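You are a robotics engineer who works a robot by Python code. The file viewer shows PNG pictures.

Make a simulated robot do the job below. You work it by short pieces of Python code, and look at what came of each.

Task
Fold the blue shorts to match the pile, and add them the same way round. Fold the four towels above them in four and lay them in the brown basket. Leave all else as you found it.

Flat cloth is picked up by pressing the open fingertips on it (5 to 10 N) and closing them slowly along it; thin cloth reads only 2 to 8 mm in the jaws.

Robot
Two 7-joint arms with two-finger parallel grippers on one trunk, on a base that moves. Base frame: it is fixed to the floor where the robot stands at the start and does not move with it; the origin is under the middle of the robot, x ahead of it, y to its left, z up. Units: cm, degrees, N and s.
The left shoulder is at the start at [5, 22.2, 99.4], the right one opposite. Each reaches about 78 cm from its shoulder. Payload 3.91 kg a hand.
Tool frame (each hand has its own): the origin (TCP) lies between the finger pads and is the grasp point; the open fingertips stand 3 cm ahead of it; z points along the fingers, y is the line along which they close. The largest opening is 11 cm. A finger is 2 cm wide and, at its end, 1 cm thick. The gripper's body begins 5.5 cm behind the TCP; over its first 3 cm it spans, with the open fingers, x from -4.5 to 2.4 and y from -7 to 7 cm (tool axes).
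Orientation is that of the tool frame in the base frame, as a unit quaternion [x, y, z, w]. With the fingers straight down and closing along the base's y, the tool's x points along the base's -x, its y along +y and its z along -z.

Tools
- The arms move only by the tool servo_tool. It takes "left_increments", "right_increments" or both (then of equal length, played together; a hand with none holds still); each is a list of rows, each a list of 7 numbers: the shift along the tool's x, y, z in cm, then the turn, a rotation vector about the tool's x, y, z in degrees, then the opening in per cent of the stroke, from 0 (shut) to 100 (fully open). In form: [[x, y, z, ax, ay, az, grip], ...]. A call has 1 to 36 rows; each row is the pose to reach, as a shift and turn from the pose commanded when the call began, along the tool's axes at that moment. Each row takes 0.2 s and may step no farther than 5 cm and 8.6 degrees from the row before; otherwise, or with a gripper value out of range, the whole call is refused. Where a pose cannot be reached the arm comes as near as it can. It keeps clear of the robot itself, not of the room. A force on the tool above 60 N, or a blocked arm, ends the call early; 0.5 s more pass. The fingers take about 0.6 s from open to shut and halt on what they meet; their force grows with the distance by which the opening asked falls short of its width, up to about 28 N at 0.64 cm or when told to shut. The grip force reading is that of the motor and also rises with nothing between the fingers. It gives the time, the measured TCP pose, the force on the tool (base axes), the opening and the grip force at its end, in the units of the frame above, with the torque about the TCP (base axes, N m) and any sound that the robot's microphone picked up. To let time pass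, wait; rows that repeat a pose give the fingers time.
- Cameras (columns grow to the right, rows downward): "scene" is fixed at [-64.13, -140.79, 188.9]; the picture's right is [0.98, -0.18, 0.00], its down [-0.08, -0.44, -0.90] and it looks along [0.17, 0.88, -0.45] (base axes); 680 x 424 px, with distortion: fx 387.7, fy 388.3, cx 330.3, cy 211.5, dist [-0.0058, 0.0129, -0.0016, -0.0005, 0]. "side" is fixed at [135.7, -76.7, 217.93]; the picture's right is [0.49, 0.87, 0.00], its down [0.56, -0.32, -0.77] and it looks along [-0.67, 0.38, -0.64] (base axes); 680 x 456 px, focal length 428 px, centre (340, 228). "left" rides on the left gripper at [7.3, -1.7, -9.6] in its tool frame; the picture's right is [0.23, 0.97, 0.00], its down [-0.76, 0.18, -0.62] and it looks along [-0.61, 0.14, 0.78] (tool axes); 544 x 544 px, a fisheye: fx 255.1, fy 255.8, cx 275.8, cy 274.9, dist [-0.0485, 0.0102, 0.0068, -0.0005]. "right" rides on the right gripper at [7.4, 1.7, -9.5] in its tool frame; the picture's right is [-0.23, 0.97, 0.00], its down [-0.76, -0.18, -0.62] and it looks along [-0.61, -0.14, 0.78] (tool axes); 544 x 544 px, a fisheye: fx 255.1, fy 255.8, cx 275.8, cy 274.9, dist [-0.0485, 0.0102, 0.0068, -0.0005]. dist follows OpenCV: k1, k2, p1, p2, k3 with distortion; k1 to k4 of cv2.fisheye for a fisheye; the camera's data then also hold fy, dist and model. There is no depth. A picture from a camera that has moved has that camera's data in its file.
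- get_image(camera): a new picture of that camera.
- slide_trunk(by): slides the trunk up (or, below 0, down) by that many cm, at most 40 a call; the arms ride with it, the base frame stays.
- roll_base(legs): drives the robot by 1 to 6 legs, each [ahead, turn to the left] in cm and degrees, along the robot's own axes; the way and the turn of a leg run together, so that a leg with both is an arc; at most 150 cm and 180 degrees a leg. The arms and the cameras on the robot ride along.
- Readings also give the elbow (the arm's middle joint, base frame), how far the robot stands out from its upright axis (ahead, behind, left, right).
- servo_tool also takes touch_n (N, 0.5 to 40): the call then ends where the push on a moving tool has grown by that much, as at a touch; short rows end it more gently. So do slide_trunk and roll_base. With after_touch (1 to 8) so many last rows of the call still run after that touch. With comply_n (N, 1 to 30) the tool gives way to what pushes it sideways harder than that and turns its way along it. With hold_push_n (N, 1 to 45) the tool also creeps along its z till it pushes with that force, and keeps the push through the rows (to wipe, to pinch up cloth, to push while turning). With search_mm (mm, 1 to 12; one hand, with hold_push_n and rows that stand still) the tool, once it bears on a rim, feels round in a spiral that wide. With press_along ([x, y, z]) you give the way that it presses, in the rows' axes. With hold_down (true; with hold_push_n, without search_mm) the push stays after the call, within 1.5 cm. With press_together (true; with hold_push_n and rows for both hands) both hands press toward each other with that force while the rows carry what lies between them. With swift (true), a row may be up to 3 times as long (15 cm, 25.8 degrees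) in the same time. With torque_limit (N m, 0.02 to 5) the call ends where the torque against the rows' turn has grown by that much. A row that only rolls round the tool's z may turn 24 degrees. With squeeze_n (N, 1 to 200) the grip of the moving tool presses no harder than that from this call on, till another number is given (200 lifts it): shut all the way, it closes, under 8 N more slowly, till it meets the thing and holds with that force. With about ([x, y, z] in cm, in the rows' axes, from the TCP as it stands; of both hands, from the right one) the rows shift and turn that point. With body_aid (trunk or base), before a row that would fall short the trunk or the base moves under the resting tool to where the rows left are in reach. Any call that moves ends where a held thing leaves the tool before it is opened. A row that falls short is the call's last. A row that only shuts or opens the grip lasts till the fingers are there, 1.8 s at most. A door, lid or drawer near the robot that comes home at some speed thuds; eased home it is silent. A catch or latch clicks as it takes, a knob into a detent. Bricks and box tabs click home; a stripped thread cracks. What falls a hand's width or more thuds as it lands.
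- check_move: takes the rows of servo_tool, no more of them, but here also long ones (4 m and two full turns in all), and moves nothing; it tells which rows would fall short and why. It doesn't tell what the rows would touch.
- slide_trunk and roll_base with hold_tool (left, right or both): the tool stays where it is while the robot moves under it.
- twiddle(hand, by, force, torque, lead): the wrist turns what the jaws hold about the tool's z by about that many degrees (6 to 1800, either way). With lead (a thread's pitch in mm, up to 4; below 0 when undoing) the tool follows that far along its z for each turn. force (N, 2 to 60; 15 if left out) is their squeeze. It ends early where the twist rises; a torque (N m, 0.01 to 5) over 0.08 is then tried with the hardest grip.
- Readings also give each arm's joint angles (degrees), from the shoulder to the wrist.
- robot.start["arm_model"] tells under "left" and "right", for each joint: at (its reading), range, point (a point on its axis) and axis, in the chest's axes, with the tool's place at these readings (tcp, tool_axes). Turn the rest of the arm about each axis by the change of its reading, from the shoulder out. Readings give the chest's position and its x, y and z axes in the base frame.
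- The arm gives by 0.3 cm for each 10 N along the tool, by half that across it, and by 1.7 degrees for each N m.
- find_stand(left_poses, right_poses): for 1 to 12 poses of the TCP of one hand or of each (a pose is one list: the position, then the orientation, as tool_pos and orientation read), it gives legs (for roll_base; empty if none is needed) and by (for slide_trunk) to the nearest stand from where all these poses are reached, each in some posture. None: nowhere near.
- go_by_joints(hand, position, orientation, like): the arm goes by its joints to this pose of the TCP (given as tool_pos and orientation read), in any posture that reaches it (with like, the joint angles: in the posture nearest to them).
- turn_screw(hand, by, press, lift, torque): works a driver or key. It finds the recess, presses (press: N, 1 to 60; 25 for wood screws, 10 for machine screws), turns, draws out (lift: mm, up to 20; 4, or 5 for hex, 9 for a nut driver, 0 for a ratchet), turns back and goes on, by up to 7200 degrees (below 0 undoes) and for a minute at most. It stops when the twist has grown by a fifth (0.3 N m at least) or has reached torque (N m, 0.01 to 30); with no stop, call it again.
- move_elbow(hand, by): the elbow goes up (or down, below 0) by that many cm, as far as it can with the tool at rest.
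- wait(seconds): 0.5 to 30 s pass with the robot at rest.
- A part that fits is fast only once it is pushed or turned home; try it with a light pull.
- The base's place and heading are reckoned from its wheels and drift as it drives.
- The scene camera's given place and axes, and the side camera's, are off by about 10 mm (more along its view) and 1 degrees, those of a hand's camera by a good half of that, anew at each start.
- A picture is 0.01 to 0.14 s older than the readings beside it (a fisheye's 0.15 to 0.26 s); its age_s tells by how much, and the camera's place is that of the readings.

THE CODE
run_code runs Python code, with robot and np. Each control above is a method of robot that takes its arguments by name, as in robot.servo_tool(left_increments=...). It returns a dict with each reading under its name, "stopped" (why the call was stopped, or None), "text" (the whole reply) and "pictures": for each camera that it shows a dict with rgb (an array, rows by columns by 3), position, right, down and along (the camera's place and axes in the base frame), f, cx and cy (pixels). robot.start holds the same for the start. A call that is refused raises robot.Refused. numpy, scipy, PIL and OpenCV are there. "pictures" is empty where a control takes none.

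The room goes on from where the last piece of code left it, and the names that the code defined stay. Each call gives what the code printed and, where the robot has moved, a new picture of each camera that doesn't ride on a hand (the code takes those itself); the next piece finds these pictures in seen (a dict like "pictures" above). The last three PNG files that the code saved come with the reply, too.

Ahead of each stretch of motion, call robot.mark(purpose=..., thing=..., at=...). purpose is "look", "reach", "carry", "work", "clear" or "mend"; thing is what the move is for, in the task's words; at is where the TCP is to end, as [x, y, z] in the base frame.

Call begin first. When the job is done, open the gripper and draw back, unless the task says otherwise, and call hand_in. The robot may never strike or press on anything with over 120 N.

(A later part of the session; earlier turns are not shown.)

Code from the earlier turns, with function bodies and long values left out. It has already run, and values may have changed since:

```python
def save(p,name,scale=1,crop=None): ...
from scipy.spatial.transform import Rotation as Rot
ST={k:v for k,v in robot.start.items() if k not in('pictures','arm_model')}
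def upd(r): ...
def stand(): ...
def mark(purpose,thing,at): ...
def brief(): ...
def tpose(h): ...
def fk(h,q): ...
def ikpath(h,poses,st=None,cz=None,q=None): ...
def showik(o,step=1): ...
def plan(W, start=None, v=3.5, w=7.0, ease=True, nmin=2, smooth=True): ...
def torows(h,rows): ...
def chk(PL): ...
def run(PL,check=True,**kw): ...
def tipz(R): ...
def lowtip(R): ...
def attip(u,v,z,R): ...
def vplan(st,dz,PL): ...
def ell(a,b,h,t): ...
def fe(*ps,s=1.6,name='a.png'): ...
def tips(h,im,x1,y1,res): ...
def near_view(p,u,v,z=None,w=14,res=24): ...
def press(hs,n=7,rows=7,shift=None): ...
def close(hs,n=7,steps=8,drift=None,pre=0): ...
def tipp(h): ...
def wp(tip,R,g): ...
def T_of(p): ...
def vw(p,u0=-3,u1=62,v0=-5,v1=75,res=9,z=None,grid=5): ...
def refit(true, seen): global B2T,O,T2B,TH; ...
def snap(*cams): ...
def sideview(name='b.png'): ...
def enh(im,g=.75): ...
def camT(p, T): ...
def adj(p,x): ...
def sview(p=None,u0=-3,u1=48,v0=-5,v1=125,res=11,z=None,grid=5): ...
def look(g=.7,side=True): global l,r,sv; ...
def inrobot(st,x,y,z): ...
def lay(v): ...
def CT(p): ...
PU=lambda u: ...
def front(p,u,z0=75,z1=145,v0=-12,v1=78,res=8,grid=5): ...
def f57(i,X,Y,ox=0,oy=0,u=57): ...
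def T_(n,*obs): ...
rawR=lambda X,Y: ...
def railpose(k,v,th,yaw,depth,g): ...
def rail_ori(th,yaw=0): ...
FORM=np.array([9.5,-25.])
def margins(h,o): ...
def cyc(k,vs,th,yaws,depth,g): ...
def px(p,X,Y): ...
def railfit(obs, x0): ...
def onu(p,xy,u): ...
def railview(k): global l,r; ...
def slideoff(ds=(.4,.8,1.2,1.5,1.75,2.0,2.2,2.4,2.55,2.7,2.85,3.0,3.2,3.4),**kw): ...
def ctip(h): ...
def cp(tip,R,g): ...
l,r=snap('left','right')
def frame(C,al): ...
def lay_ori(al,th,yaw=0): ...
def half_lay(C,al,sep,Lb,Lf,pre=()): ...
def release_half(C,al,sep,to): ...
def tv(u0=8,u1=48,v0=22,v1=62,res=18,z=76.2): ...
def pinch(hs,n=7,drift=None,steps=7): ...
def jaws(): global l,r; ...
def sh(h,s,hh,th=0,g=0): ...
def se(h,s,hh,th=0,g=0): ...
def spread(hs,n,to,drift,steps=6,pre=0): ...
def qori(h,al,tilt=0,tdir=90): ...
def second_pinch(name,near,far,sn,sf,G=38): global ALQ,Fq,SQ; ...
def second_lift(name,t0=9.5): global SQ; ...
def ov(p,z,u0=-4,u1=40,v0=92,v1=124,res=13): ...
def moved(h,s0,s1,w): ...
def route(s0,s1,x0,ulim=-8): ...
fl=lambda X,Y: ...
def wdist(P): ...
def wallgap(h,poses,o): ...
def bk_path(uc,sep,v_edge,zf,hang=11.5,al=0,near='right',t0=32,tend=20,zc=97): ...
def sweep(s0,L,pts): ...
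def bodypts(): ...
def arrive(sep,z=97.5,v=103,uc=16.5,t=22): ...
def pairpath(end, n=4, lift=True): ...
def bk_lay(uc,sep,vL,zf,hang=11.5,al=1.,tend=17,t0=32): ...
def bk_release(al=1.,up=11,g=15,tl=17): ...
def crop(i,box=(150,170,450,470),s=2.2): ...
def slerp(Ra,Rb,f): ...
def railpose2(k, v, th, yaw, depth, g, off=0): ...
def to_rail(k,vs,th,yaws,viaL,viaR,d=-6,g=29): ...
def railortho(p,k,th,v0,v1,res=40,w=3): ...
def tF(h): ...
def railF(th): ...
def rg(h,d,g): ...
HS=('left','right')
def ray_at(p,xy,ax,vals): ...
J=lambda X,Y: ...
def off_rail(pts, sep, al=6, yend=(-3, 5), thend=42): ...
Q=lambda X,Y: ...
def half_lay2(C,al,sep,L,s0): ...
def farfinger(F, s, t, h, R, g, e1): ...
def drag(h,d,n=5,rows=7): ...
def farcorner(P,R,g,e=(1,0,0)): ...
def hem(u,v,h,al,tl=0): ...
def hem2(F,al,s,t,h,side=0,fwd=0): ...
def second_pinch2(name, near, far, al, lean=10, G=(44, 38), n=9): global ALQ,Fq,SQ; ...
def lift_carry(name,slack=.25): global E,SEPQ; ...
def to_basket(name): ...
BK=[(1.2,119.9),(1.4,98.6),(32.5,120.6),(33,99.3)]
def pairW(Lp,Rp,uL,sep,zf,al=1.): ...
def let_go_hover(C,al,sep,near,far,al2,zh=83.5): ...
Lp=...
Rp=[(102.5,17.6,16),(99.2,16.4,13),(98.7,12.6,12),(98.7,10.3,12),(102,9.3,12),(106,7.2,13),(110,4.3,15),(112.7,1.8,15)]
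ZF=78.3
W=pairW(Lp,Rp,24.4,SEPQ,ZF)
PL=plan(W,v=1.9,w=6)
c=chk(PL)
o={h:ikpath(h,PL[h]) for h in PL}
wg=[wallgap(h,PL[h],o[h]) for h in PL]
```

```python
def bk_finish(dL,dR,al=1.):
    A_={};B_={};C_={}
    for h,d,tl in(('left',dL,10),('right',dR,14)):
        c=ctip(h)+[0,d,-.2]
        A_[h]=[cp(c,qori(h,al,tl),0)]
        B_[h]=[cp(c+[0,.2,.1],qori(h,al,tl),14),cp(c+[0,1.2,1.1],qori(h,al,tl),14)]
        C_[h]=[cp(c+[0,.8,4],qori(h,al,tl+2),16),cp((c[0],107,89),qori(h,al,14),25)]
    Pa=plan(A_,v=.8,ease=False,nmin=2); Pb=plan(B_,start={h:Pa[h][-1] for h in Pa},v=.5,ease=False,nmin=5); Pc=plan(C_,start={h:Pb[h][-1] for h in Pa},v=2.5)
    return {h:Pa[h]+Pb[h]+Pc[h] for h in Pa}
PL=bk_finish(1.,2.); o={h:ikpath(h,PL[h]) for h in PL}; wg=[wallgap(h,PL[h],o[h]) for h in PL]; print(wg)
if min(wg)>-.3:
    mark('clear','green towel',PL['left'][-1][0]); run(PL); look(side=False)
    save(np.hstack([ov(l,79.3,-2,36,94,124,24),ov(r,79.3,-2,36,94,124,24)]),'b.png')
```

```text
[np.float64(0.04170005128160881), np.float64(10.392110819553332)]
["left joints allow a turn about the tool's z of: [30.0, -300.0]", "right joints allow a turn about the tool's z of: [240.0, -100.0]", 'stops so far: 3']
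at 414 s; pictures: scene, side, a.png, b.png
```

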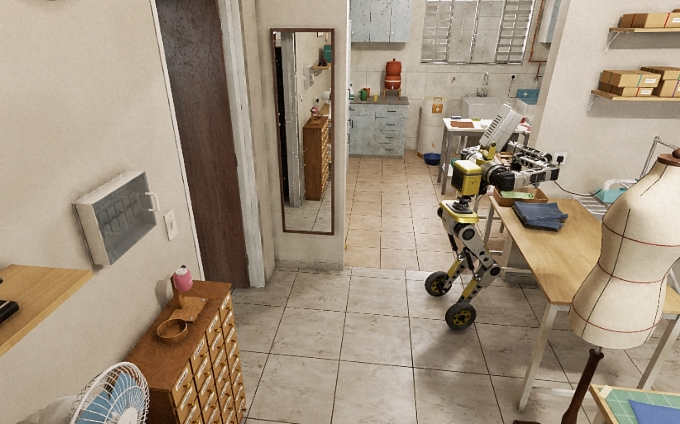

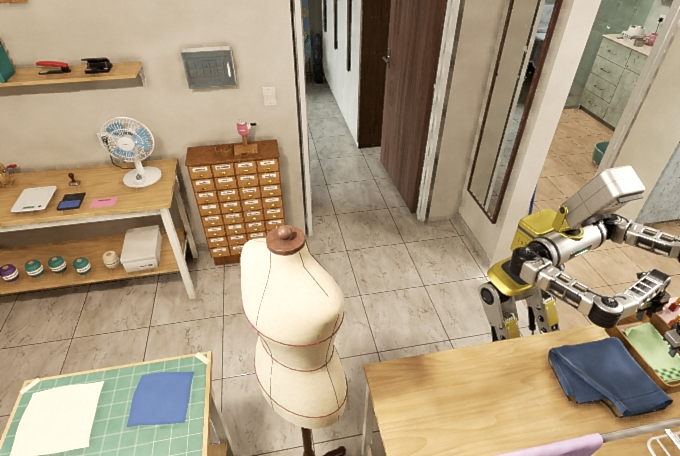

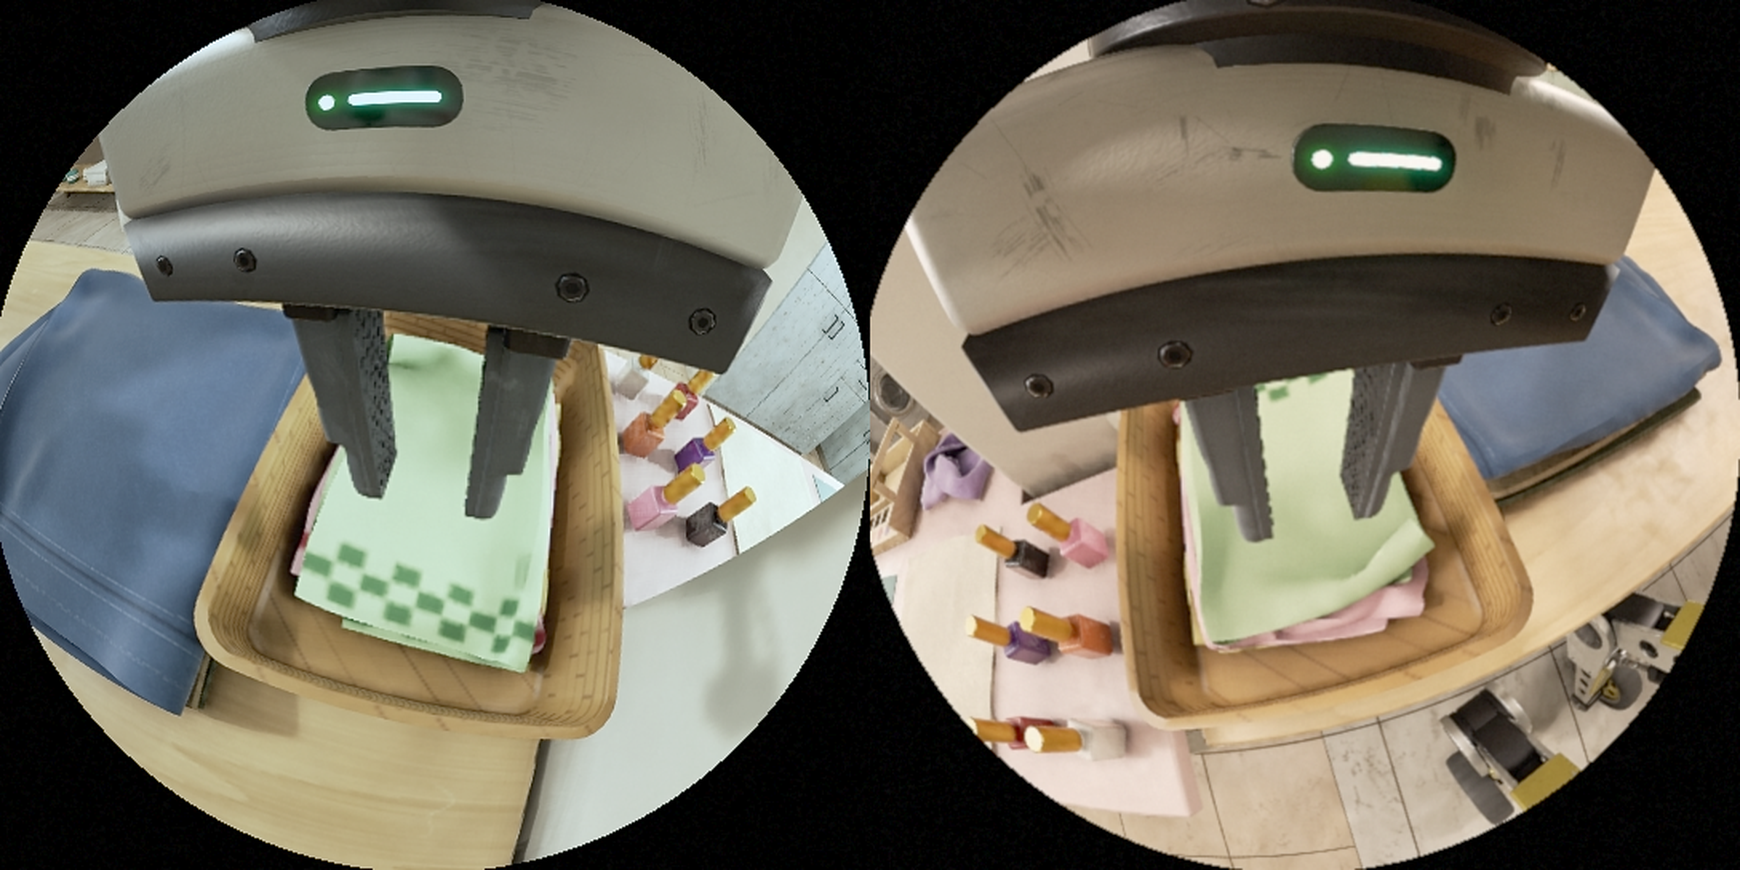

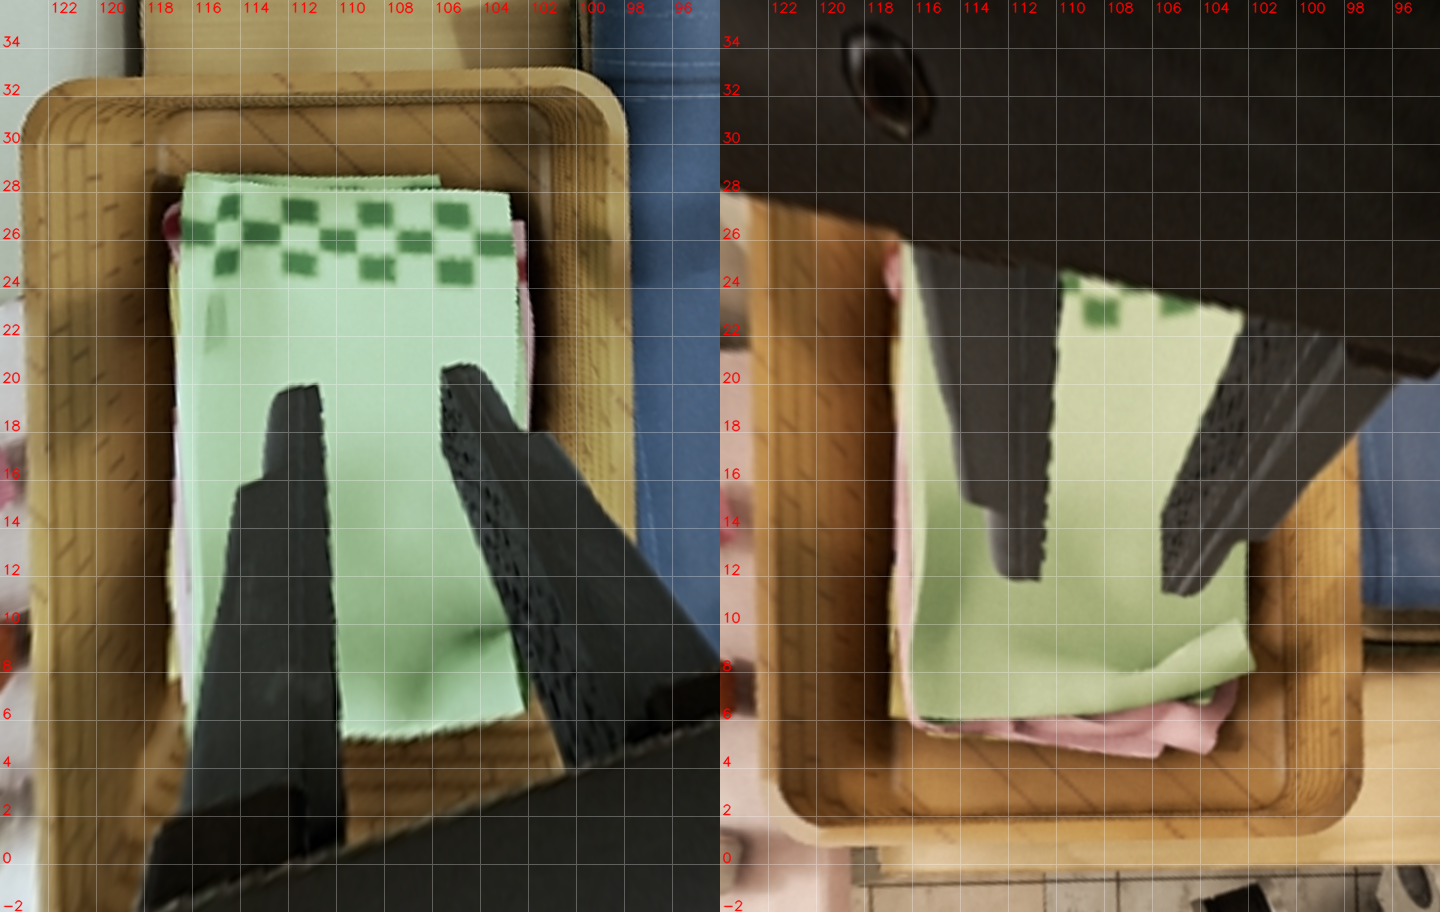

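```python
qL=[107.3,35.6,-79,71.1,45.4,-57.4,-40.9]; qR=[112,2.3,-86.3,47.2,-116.9,43.2,-47.3]
def outreach(h,st,cz,w,q):
    o=ikpath(h,w,st=st,cz=cz,q=q); return o
for v in(34,38,42,46):
  for hd in(-12,-20,-28):
    st=np.array([-8-2*np.cos(np.radians(hd))-17.5*abs(np.sin(np.radians(hd)))+1,v,hd]); s=''
    for h,vv,q in(('left',27.7,qL),('right',7.8,qR)):
        sh=st[:2]+Rot.from_euler('z',hd,degrees=True).apply([5,22.2 if h=='left' else -22.2,0])[:2]
        yw=np.degrees(np.arctan2(vv-sh[1],60-sh[0]))*.75
        w=[railpose2('up',vv,78,yw,d,29,-.6) for d in(-5,1.5)]+[cp((40,vv+14,131),rail_ori(60,yw/2),0),cp((37,vv+25,115),lay_ori(6,42,0),0)]
        o=ikpath(h,w,st=st,cz=120,q=q); s+=' | %s yaw %.0f err %.1f j4 %.0f form %s'%(h[0],yw,o[1]['err'],o[1]['q'][3],[round(float(np.linalg.norm(k_['elbow'][:2]-FORM))) for k_ in o] if h=='right' else '')
    print(st.round(1),s)
```

```text
[-12.6  34.  -12. ]  | l yaw -17 err 0.0 j4 64 form  | r yaw -2 err 0.0 j4 46 form [20, 26, 22, 29]
[-14.9  34.  -20. ]  | l yaw -17 err 0.0 j4 68 form  | r yaw -2 err 1.7 j4 12 form [25, 34, 25, 31]
[-17.  34. -28.]  | l yaw -16 err 0.0 j4 72 form  | r yaw -2 err 6.6 j4 19 form [33, 32, 31, 35]
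[-12.6  38.  -12. ]  | l yaw -20 err 0.0 j4 57 form  | r yaw -4 err 0.0 j4 44 form [22, 29, 23, 29]
[-14.9  38.  -20. ]  | l yaw -19 err 0.0 j4 62 form  | r yaw -4 err 2.4 j4 23 form [28, 34, 26, 31]
[-17.  38. -28.]  | l yaw -18 err 0.0 j4 66 form  | r yaw -4 err 6.6 j4 9 form [38, 37, 33, 36]
[-12.6  42.  -12. ]  | l yaw -22 err 0.0 j4 48 form  | r yaw -7 err 0.0 j4 41 form [25, 32, 25, 30]
[-14.9  42.  -20. ]  | l yaw -21 err 0.0 j4 54 form  | r yaw -6 err 2.5 j4 17 form [31, 38, 28, 32]
[-17.  42. -28.]  | l yaw -20 err 0.0 j4 60 form  | r yaw -6 err 7.1 j4 14 form [39, 39, 34, 36]
[-12.6  46.  -12. ]  | l yaw -24 err 0.0 j4 36 form  | r yaw -9 err 0.0 j4 36 form [29, 35, 28, 30]
[-14.9  46.  -20. ]  | l yaw -23 err 0.0 j4 44 form  | r yaw -9 err 3.3 j4 22 form [35, 39, 31, 33]
[-17.  46. -28.]  | l yaw -22 err 0.0 j4 51 form  | r yaw -8 err 7.9 j4 21 form [40, 40, 35, 36]
at 414 s; pictures: none, as the robot has not moved
```

```python
A1=np.array([-12.6,45.5,-11.5])
S=stand(); L=route(S,A1,[-21,-58,30,-39,17,66],-7.); sw=sweep(S,L,bodypts()); print(sw)
if sw.min()>5:
    mark('reach','purple towel',(55,28,135)); r_=upd(robot.roll_base(legs=L)); print(r_['stopped'],stand())
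    l1,r1=snap('left','right'); save(np.hstack([vw(l1,-5,62,-5,100,8),vw(r1,-5,62,-5,100,8)]),'c.png')
    upd(robot.slide_trunk(by=12))
    k,th='up',78
    W=to_rail(k,(27.7,7.8),th,(-23,-8),[((38,44,117),.35),((43,34,131),.8)],[((28,36,115),.35),((41,14,131),.8)],d=-4.5)
    PL=plan(W,v=4.2,w=7.8); c=chk(PL); print(len(PL['left']),c[:600],[margins(h,ikpath(h,PL[h])) for h in PL])
    if c=='ok':
        run(PL); brief(); jaws()
        save(np.vstack([railortho(l,k,th,20,38,50),railortho(r,k,th,-2,16,50)]),'b.png')
        RG=dict(k='up',th=th,v={'left':27.7,'right':7.8},yaw={'left':-23,'right':-8},off={'left':-.6,'right':-.5})
        print(chk(plan({h:[rg(h,1.7,29)] for h in HS},v=1.6))[:500])
```

```text
True 106 [[-20.6, -59.4], [30.2, -40.5], [19.9, 70.4]] [[-39.5, 85.1, -41.3], [-25.4, 59.1, -81.8], [-12.6, 45.6, -11.4]]
[12.4 11.8]
None [-14.71  43.72 -12.53]
18 ok ['err 0.0 minmargin 23 (j6 @0) form 85.6', 'err 0.0 minmargin 22 (j2 @0) form 23.6']
["left joints allow a turn about the tool's z of: [150.0, -250.0]", "right joints allow a turn about the tool's z of: [250.0, -120.0]", 'stops so far: 4']
L tcp [ 53.15  28.84 135.92] F [-0.8, -0.1, -0.8] open 3.25 gf 0.0 elbow [ 22.61  59.72 129.4 ] q [110.2, 6.3, -81.8, 54.6, 44.9, -50.7, -32.3]
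R tcp [ 52.93   8.18 135.96] F [-0.8, 0.3, -2.4] open 3.02 gf 0.1 elbow [  9.1    5.14 127.5 ] q [107.1, 24.3, -76.7, 51.8, -125.7, 44.6, -59.2]
t 429.6 stand [-14.7   43.73 -12.53] chest z 118.87 stopped None
right hand would fall short: row 5 (row 5: the arm is stretched; short by 0.7 cm and 0.0 degrees; the last pose is in reach with the trunk moved by 5.0 cm; with body_aid the robot looks for a place from which the rows are in reach)
at 430 s; pictures: scene, side, c.png, a.png, b.png
```

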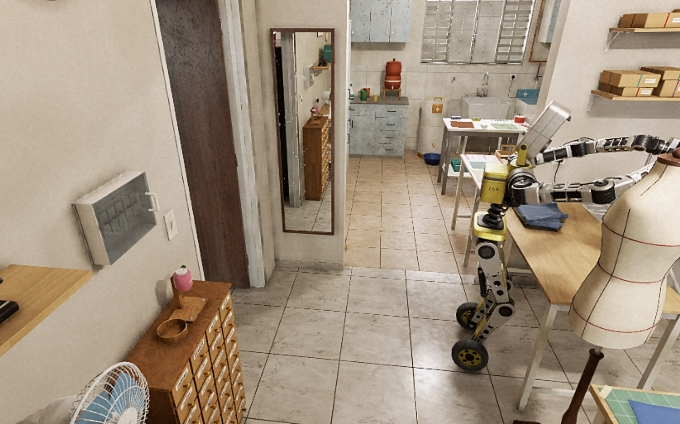

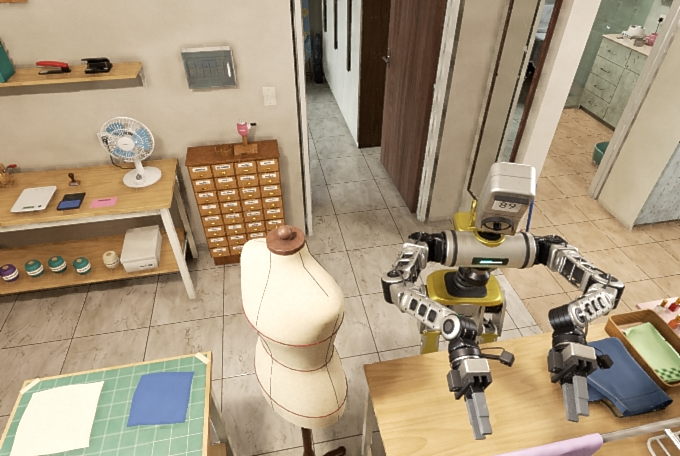

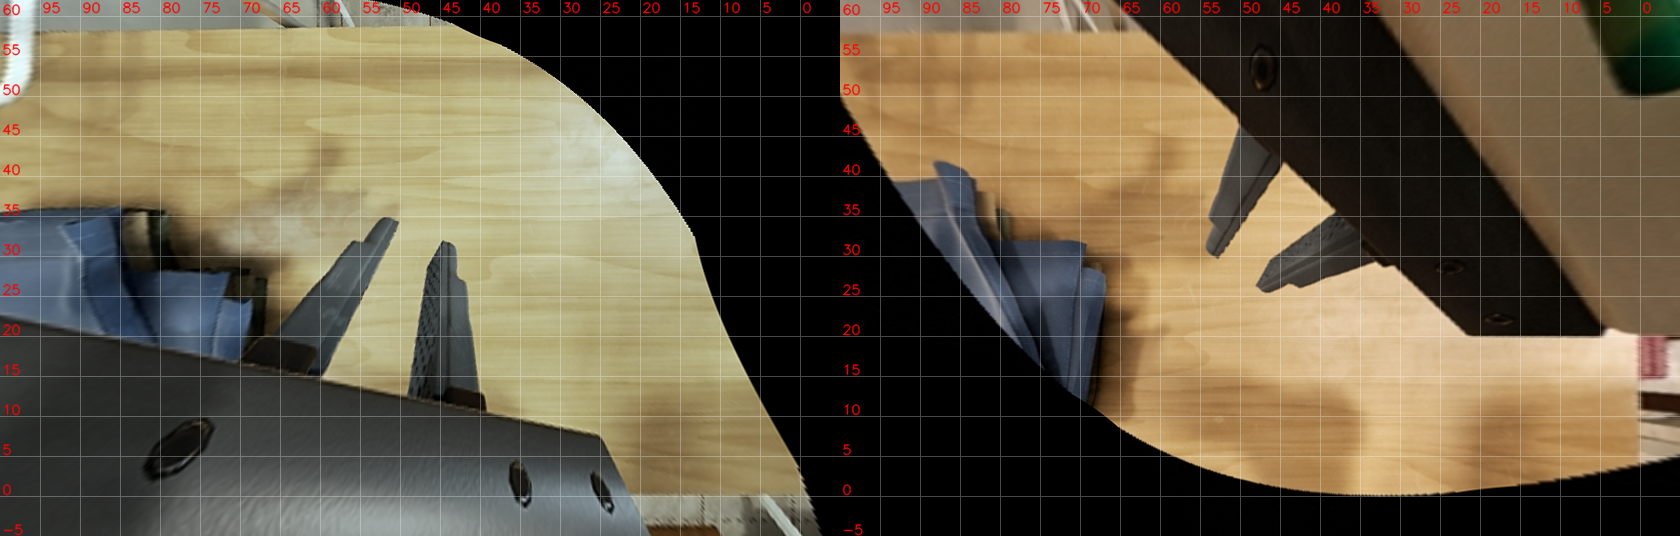

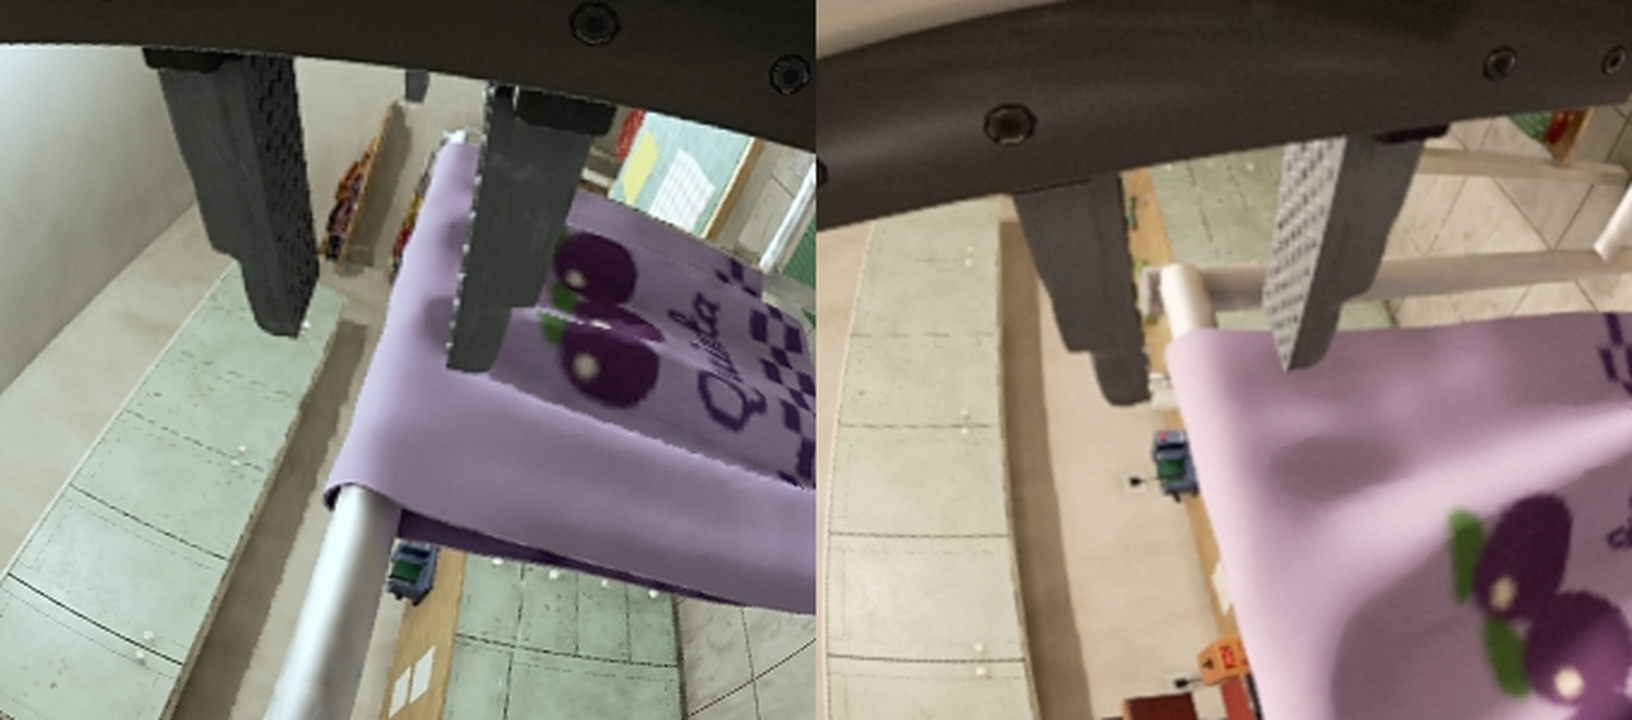

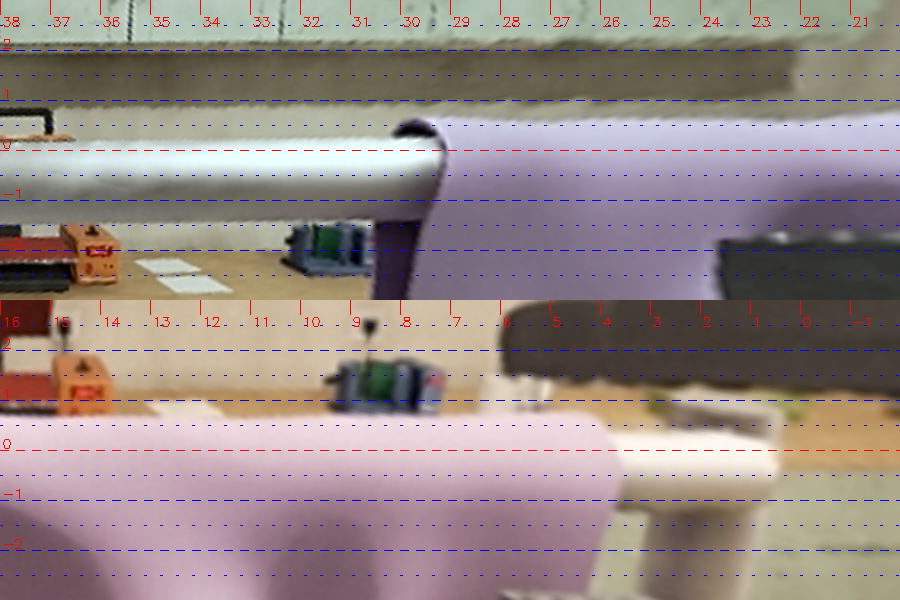

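```python
mark('reach','purple towel',rg('left',1.8,29)[0])
r_=upd(robot.roll_base(legs=[[2.2,0]],hold_tool='both')); print(r_['stopped'],stand())
RG['v']={'left':26.7,'right':7.0}; RG['off']={'left':-.65,'right':-.5}
PL=plan({h:[rg(h,-1.8,29),rg(h,2.0,28)] for h in HS},v=1.5); c=chk(PL); print(c[:300])
if c=='ok':
    r_=run(PL,touch_n=12); print(railF(78))
    if not r_['stopped']:
        mark('work','purple towel',rg('left',.8,0)[0])
        RG['off']={'left':-1.13,'right':-1.03}
        run({h:[rg(h,2.0,22)]*3 for h in HS},check=False); print('press',railF(78),[ST[h+'_opening'] for h in HS])
jaws()
```

```text
stopped in leg 1: the robot was blocked (the scanner: something stands in the base's way); the commanded pose is now the measured one [-14.7   43.73 -12.53]
right hand would fall short: row 5, 6 (row 5: the arm is stretched; short by 0.5 cm and 0.0 degrees; the last pose is in reach with the trunk moved by 5.0 cm; with body_aid the robot looks for a place from which the rows are in reach)
at 431 s; pictures: scene, side, a.png
```

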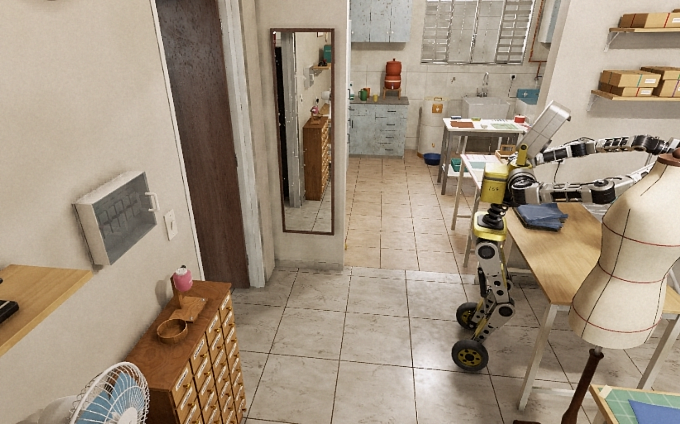

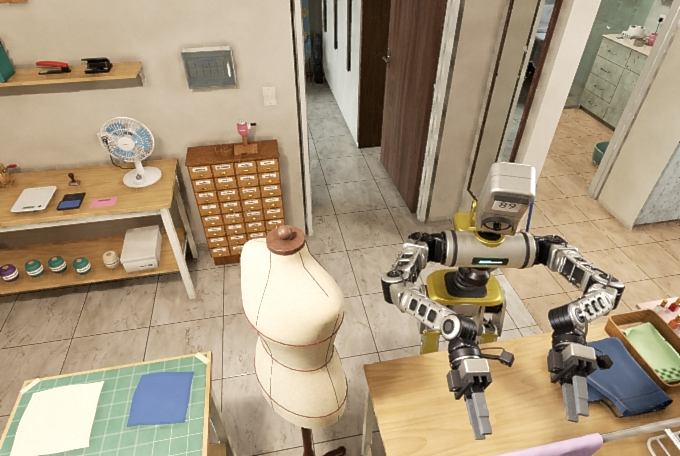

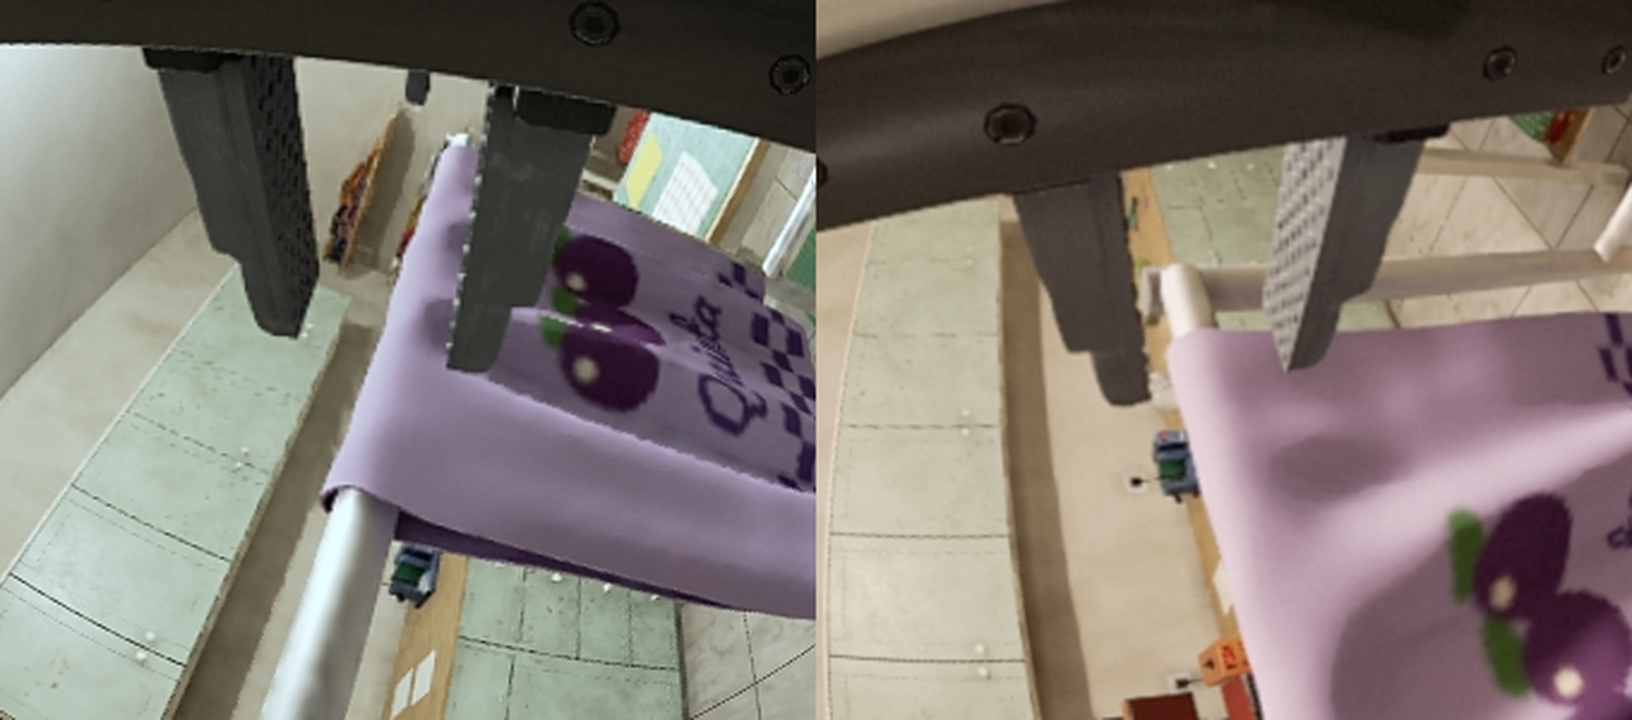

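```python
mark('reach','purple towel',rg('left',1.8,29)[0])
r_=upd(robot.roll_base(legs=[[0,3]],hold_tool='both')); print(r_['stopped'],stand())
for th,dep in((78,2.),(82,2.),(82,1.7),(85,1.7)):
    RG['th']=th; PL=plan({h:[rg(h,-1.8,29),rg(h,dep,28)] for h in HS},v=1.5); c=chk(PL); print(th,dep,c[:200])
    if c=='ok': break
if c=='ok':
    r_=run(PL,touch_n=12); print(railF(th))
    if not r_['stopped']:
        mark('work','purple towel',rg('left',.8,0)[0])
        RG['off']={'left':-1.13,'right':-1.03}
        run({h:[rg(h,dep,22)]*3 for h in HS},check=False); print('press',railF(th),[ST[h+'_opening'] for h in HS])
jaws()
```

```text
None [-14.42  43.9   -9.33]
78 2.0 left hand would fall short: row 5, 6 (row 5: the arm is stretched; short by 0.7 cm and 0.0 degrees; the last pose is in reach with the trunk moved by 5.0 cm; with body_aid the robot looks for a place 
82 2.0 left hand would fall short: row 6 (row 6: the arm is stretched; short by 0.6 cm and 0.0 degrees; the last pose is in reach with the trunk moved by 5.0 cm; with body_aid the robot looks for a place fro
82 1.7 left hand would fall short: row 6 (row 6: the arm is stretched; short by 0.3 cm and 0.0 degrees; the last pose is in reach with the trunk moved by 5.0 cm; with body_aid the robot looks for a place fro
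85 1.7 ok
["left joints allow a turn about the tool's z of: [120.0, -230.0]", "right joints allow a turn about the tool's z of: [260.0, -120.0]", 'stops so far: 5']
{'left': {'y': -1.2, 'z': -0.1, 'v': 0.4}, 'right': {'y': -2.7, 'z': -1.0, 'v': -0.1}}
["left joints allow a turn about the tool's z of: [130.0, -230.0]", "right joints allow a turn about the tool's z of: [260.0, -120.0]", 'stops so far: 5']
press {'left': {'y': 5.7, 'z': 1.4, 'v': -1.0}, 'right': {'y': 1.5, 'z': -0.6, 'v': -1.9}} [2.34, 2.47]
at 437 s; pictures: scene, side, a.png
```

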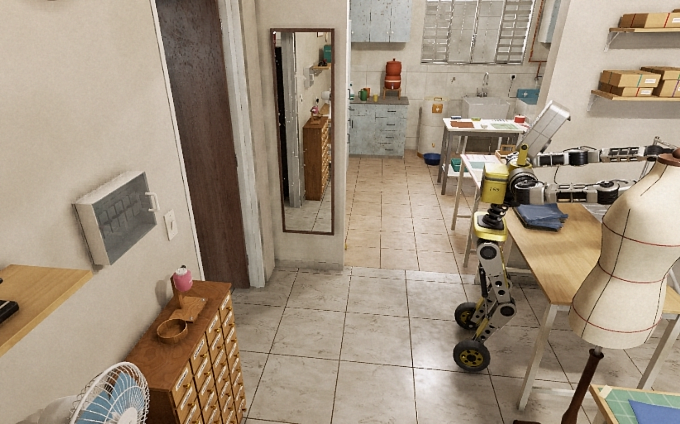

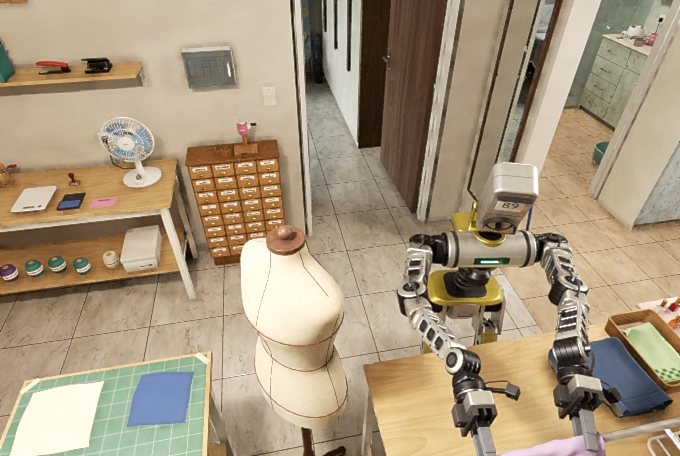

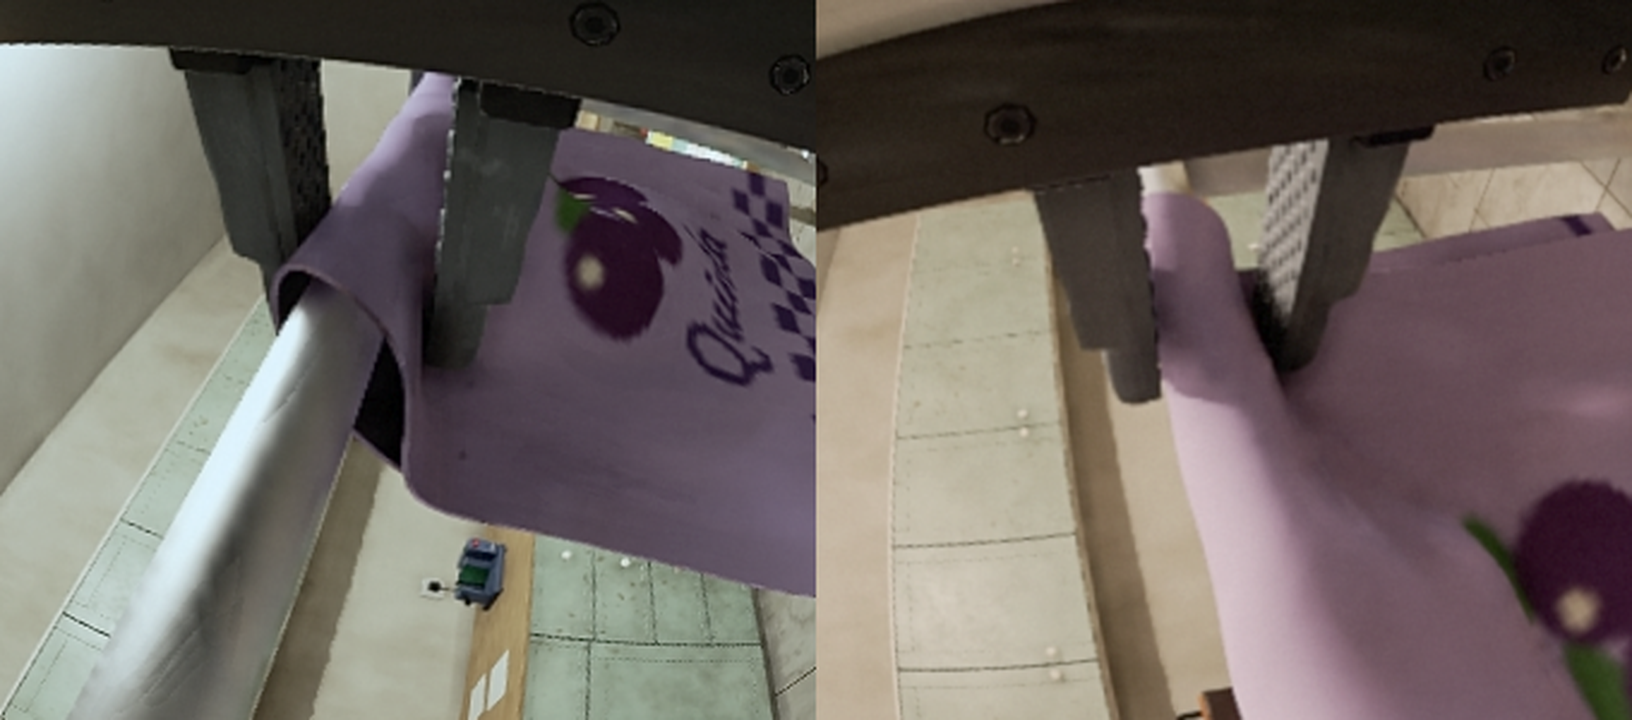

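```python
mark('work','purple towel',rg('left',-2,0)[0])
RG['off']={'left':-1.1,'right':-1.06}; P1={h:[rg(h,d,22) for d in(1.4,1.0,.6,.5)] for h in HS}
RG['off']={'left':-.6,'right':-.5}; P2={h:[rg(h,d,g) for d,g in((.5,27),(.6,27),(1.2,27),(1.6,27))] for h in HS}
run({h:P1[h]+P2[h] for h in HS},check=False)
RG['off']={'left':-.87,'right':-.8}
run({h:[rg(h,1.6,0)]*3 for h in HS},check=False,squeeze_n=9); print(railF(th),[ST[h+'_opening'] for h in HS])
run({h:[rg(h,d,0) for d in(1.4,1.1,.8,.4)] for h in HS},check=False,squeeze_n=9); print(railF(th),[ST[h+'_opening'] for h in HS])
RG['off']={'left':-.78,'right':-.68}
run({h:[rg(h,d,0) for d in(.15,-.1,-.35,-.6,-.85,-1.1,-1.35,-1.6,-1.85,-2.1)] for h in HS},check=False,squeeze_n=11); print(railF(th),[ST[h+'_opening'] for h in HS])
run({h:[rg(h,d,0) for d in(-2.25,-2.4,-2.4)] for h in HS},check=False,squeeze_n=200); brief()
jaws()
```

```text
["left joints allow a turn about the tool's z of: [120.0, -230.0]", "right joints allow a turn about the tool's z of: [260.0, -120.0]", 'stops so far: 5']
["left joints allow a turn about the tool's z of: [130.0, -230.0]", "right joints allow a turn about the tool's z of: [260.0, -120.0]", 'stops so far: 5']
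{'left': {'y': 7.5, 'z': 2.5, 'v': -1.5}, 'right': {'y': 3.8, 'z': -0.2, 'v': -0.2}} [1.85, 1.87]
["left joints allow a turn about the tool's z of: [140.0, -240.0]", "right joints allow a turn about the tool's z of: [250.0, -130.0]", 'stops so far: 5']
{'left': {'y': 14.0, 'z': 5.2, 'v': 0.2}, 'right': {'y': 8.2, 'z': 4.5, 'v': -0.2}} [1.87, 1.87]
["left joints allow a turn about the tool's z of: [170.0, -240.0]", "right joints allow a turn about the tool's z of: [250.0, -160.0]", 'stops so far: 5']
{'left': {'y': -1.0, 'z': 0.3, 'v': -0.1}, 'right': {'y': -2.6, 'z': -0.2, 'v': 0.4}} [0.26, 0.29]
["left joints allow a turn about the tool's z of: [170.0, -240.0]", "right joints allow a turn about the tool's z of: [250.0, -170.0]", 'stops so far: 5']
L tcp [ 55.17  27.78 134.06] F [-0.2, 0.5, -2.9] open 0.23 gf 27.8 elbow [ 21.6   57.85 127.7 ] q [107.1, -1.0, -85.0, 45.9, 36.0, -40.0, -28.2]
R tcp [ 54.88   7.37 134.23] F [-1.0, 0.9, -1.9] open 0.26 gf 27.7 elbow [ 10.1    3.88 125.1 ] q [102.6, 30.1, -77.0, 56.4, -137.6, 37.1, -48.5]
t 445.0 stand [-14.42  43.9   -9.33] chest z 118.83 stopped None
at 445 s; pictures: scene, side, a.png
```

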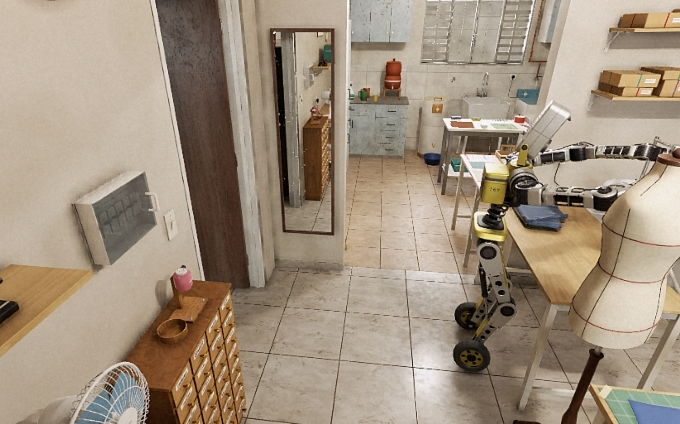

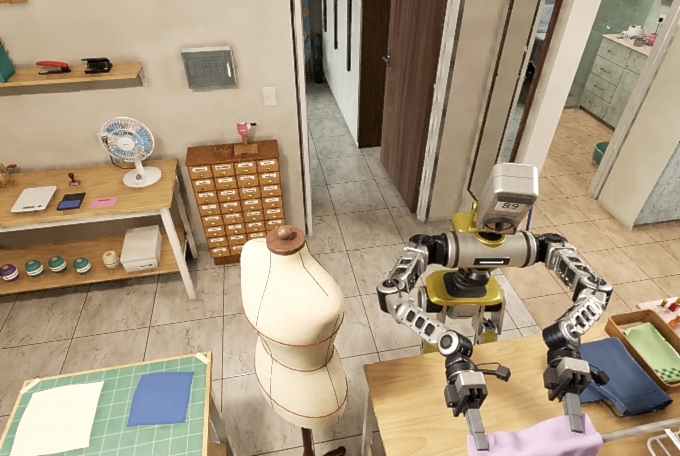

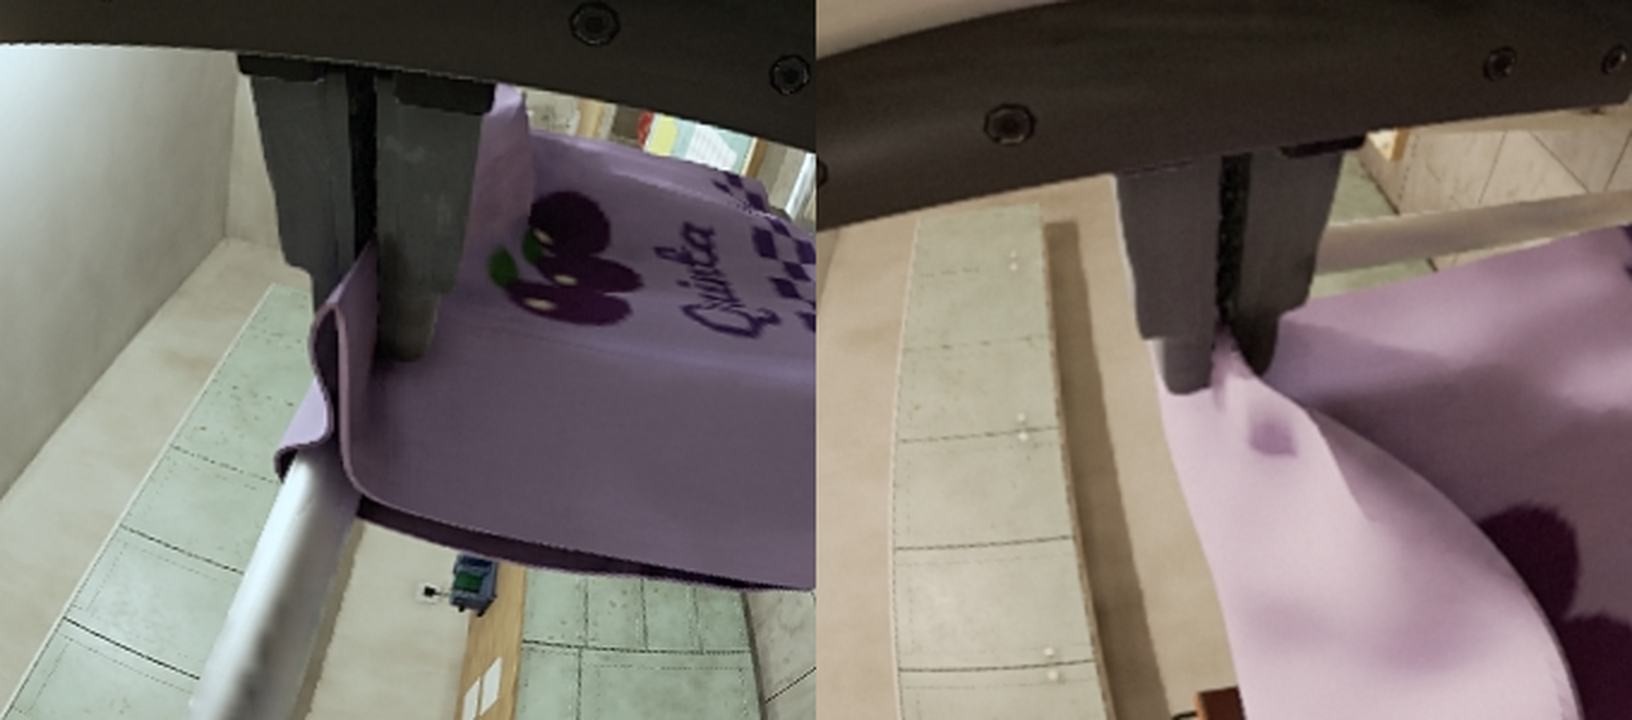

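```python
SEP=20.6
W=off_rail([(53,20,135.5,.08),(46,27,135.5,.3),(39.5,35,131,.6),(36.5,41,122,.85),(37,43.5,114.5,1)],SEP)
PL=plan(W,v=3,w=6); c=chk(PL); o={h:ikpath(h,PL[h]) for h in PL}; print(c[:400],[margins(h,o[h]) for h in PL])
fd=min(np.linalg.norm(w['elbow'][:2]-FORM) for w in o['right'])
if c=='ok' and fd>22.5:
    mark('carry','purple towel',W['left'][-1][0]); r_=run(PL); brief()
    C=(17.5,41.5)
    W=half_lay2(C,6,SEP,20.8,25); PL=plan(W,v=2.6,w=6)
    print([margins(h,ikpath(h,PL[h],cz=109)) for h in PL])
look(side=False)
```

```text
ok ['err 0.0 minmargin 16 (j6 @13) form 85.4', 'err 0.0 minmargin 26 (j5 @0) form 25.9']
["left joints allow a turn about the tool's z of: [170.0, -180.0]", "right joints allow a turn about the tool's z of: [240.0, -140.0]", 'stops so far: 5']
L tcp [ 33.73  53.68 116.64] F [0.1, -1.1, 0.1] open 0.23 gf 28.4 elbow [ 18.18  81.46 125.2 ] q [105.9, 46.3, -82.5, 122.4, 67.2, -97.2, -3.4]
R tcp [ 36.1   32.86 116.53] F [-0.4, 1.1, -1.8] open 0.26 gf 28.1 elbow [ 11.05   4.89 124.  ] q [100.0, 27.7, -79.7, 102.4, -111.8, 77.1, -30.4]
t 450.1 stand [-14.42  43.9   -9.33] chest z 118.89 stopped None
['err 0.0 minmargin 0 (j4 @19) form 102.7', 'err 0.0 minmargin 10 (j4 @19) form 25.1']
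at 450 s; pictures: scene, side, a.png
```

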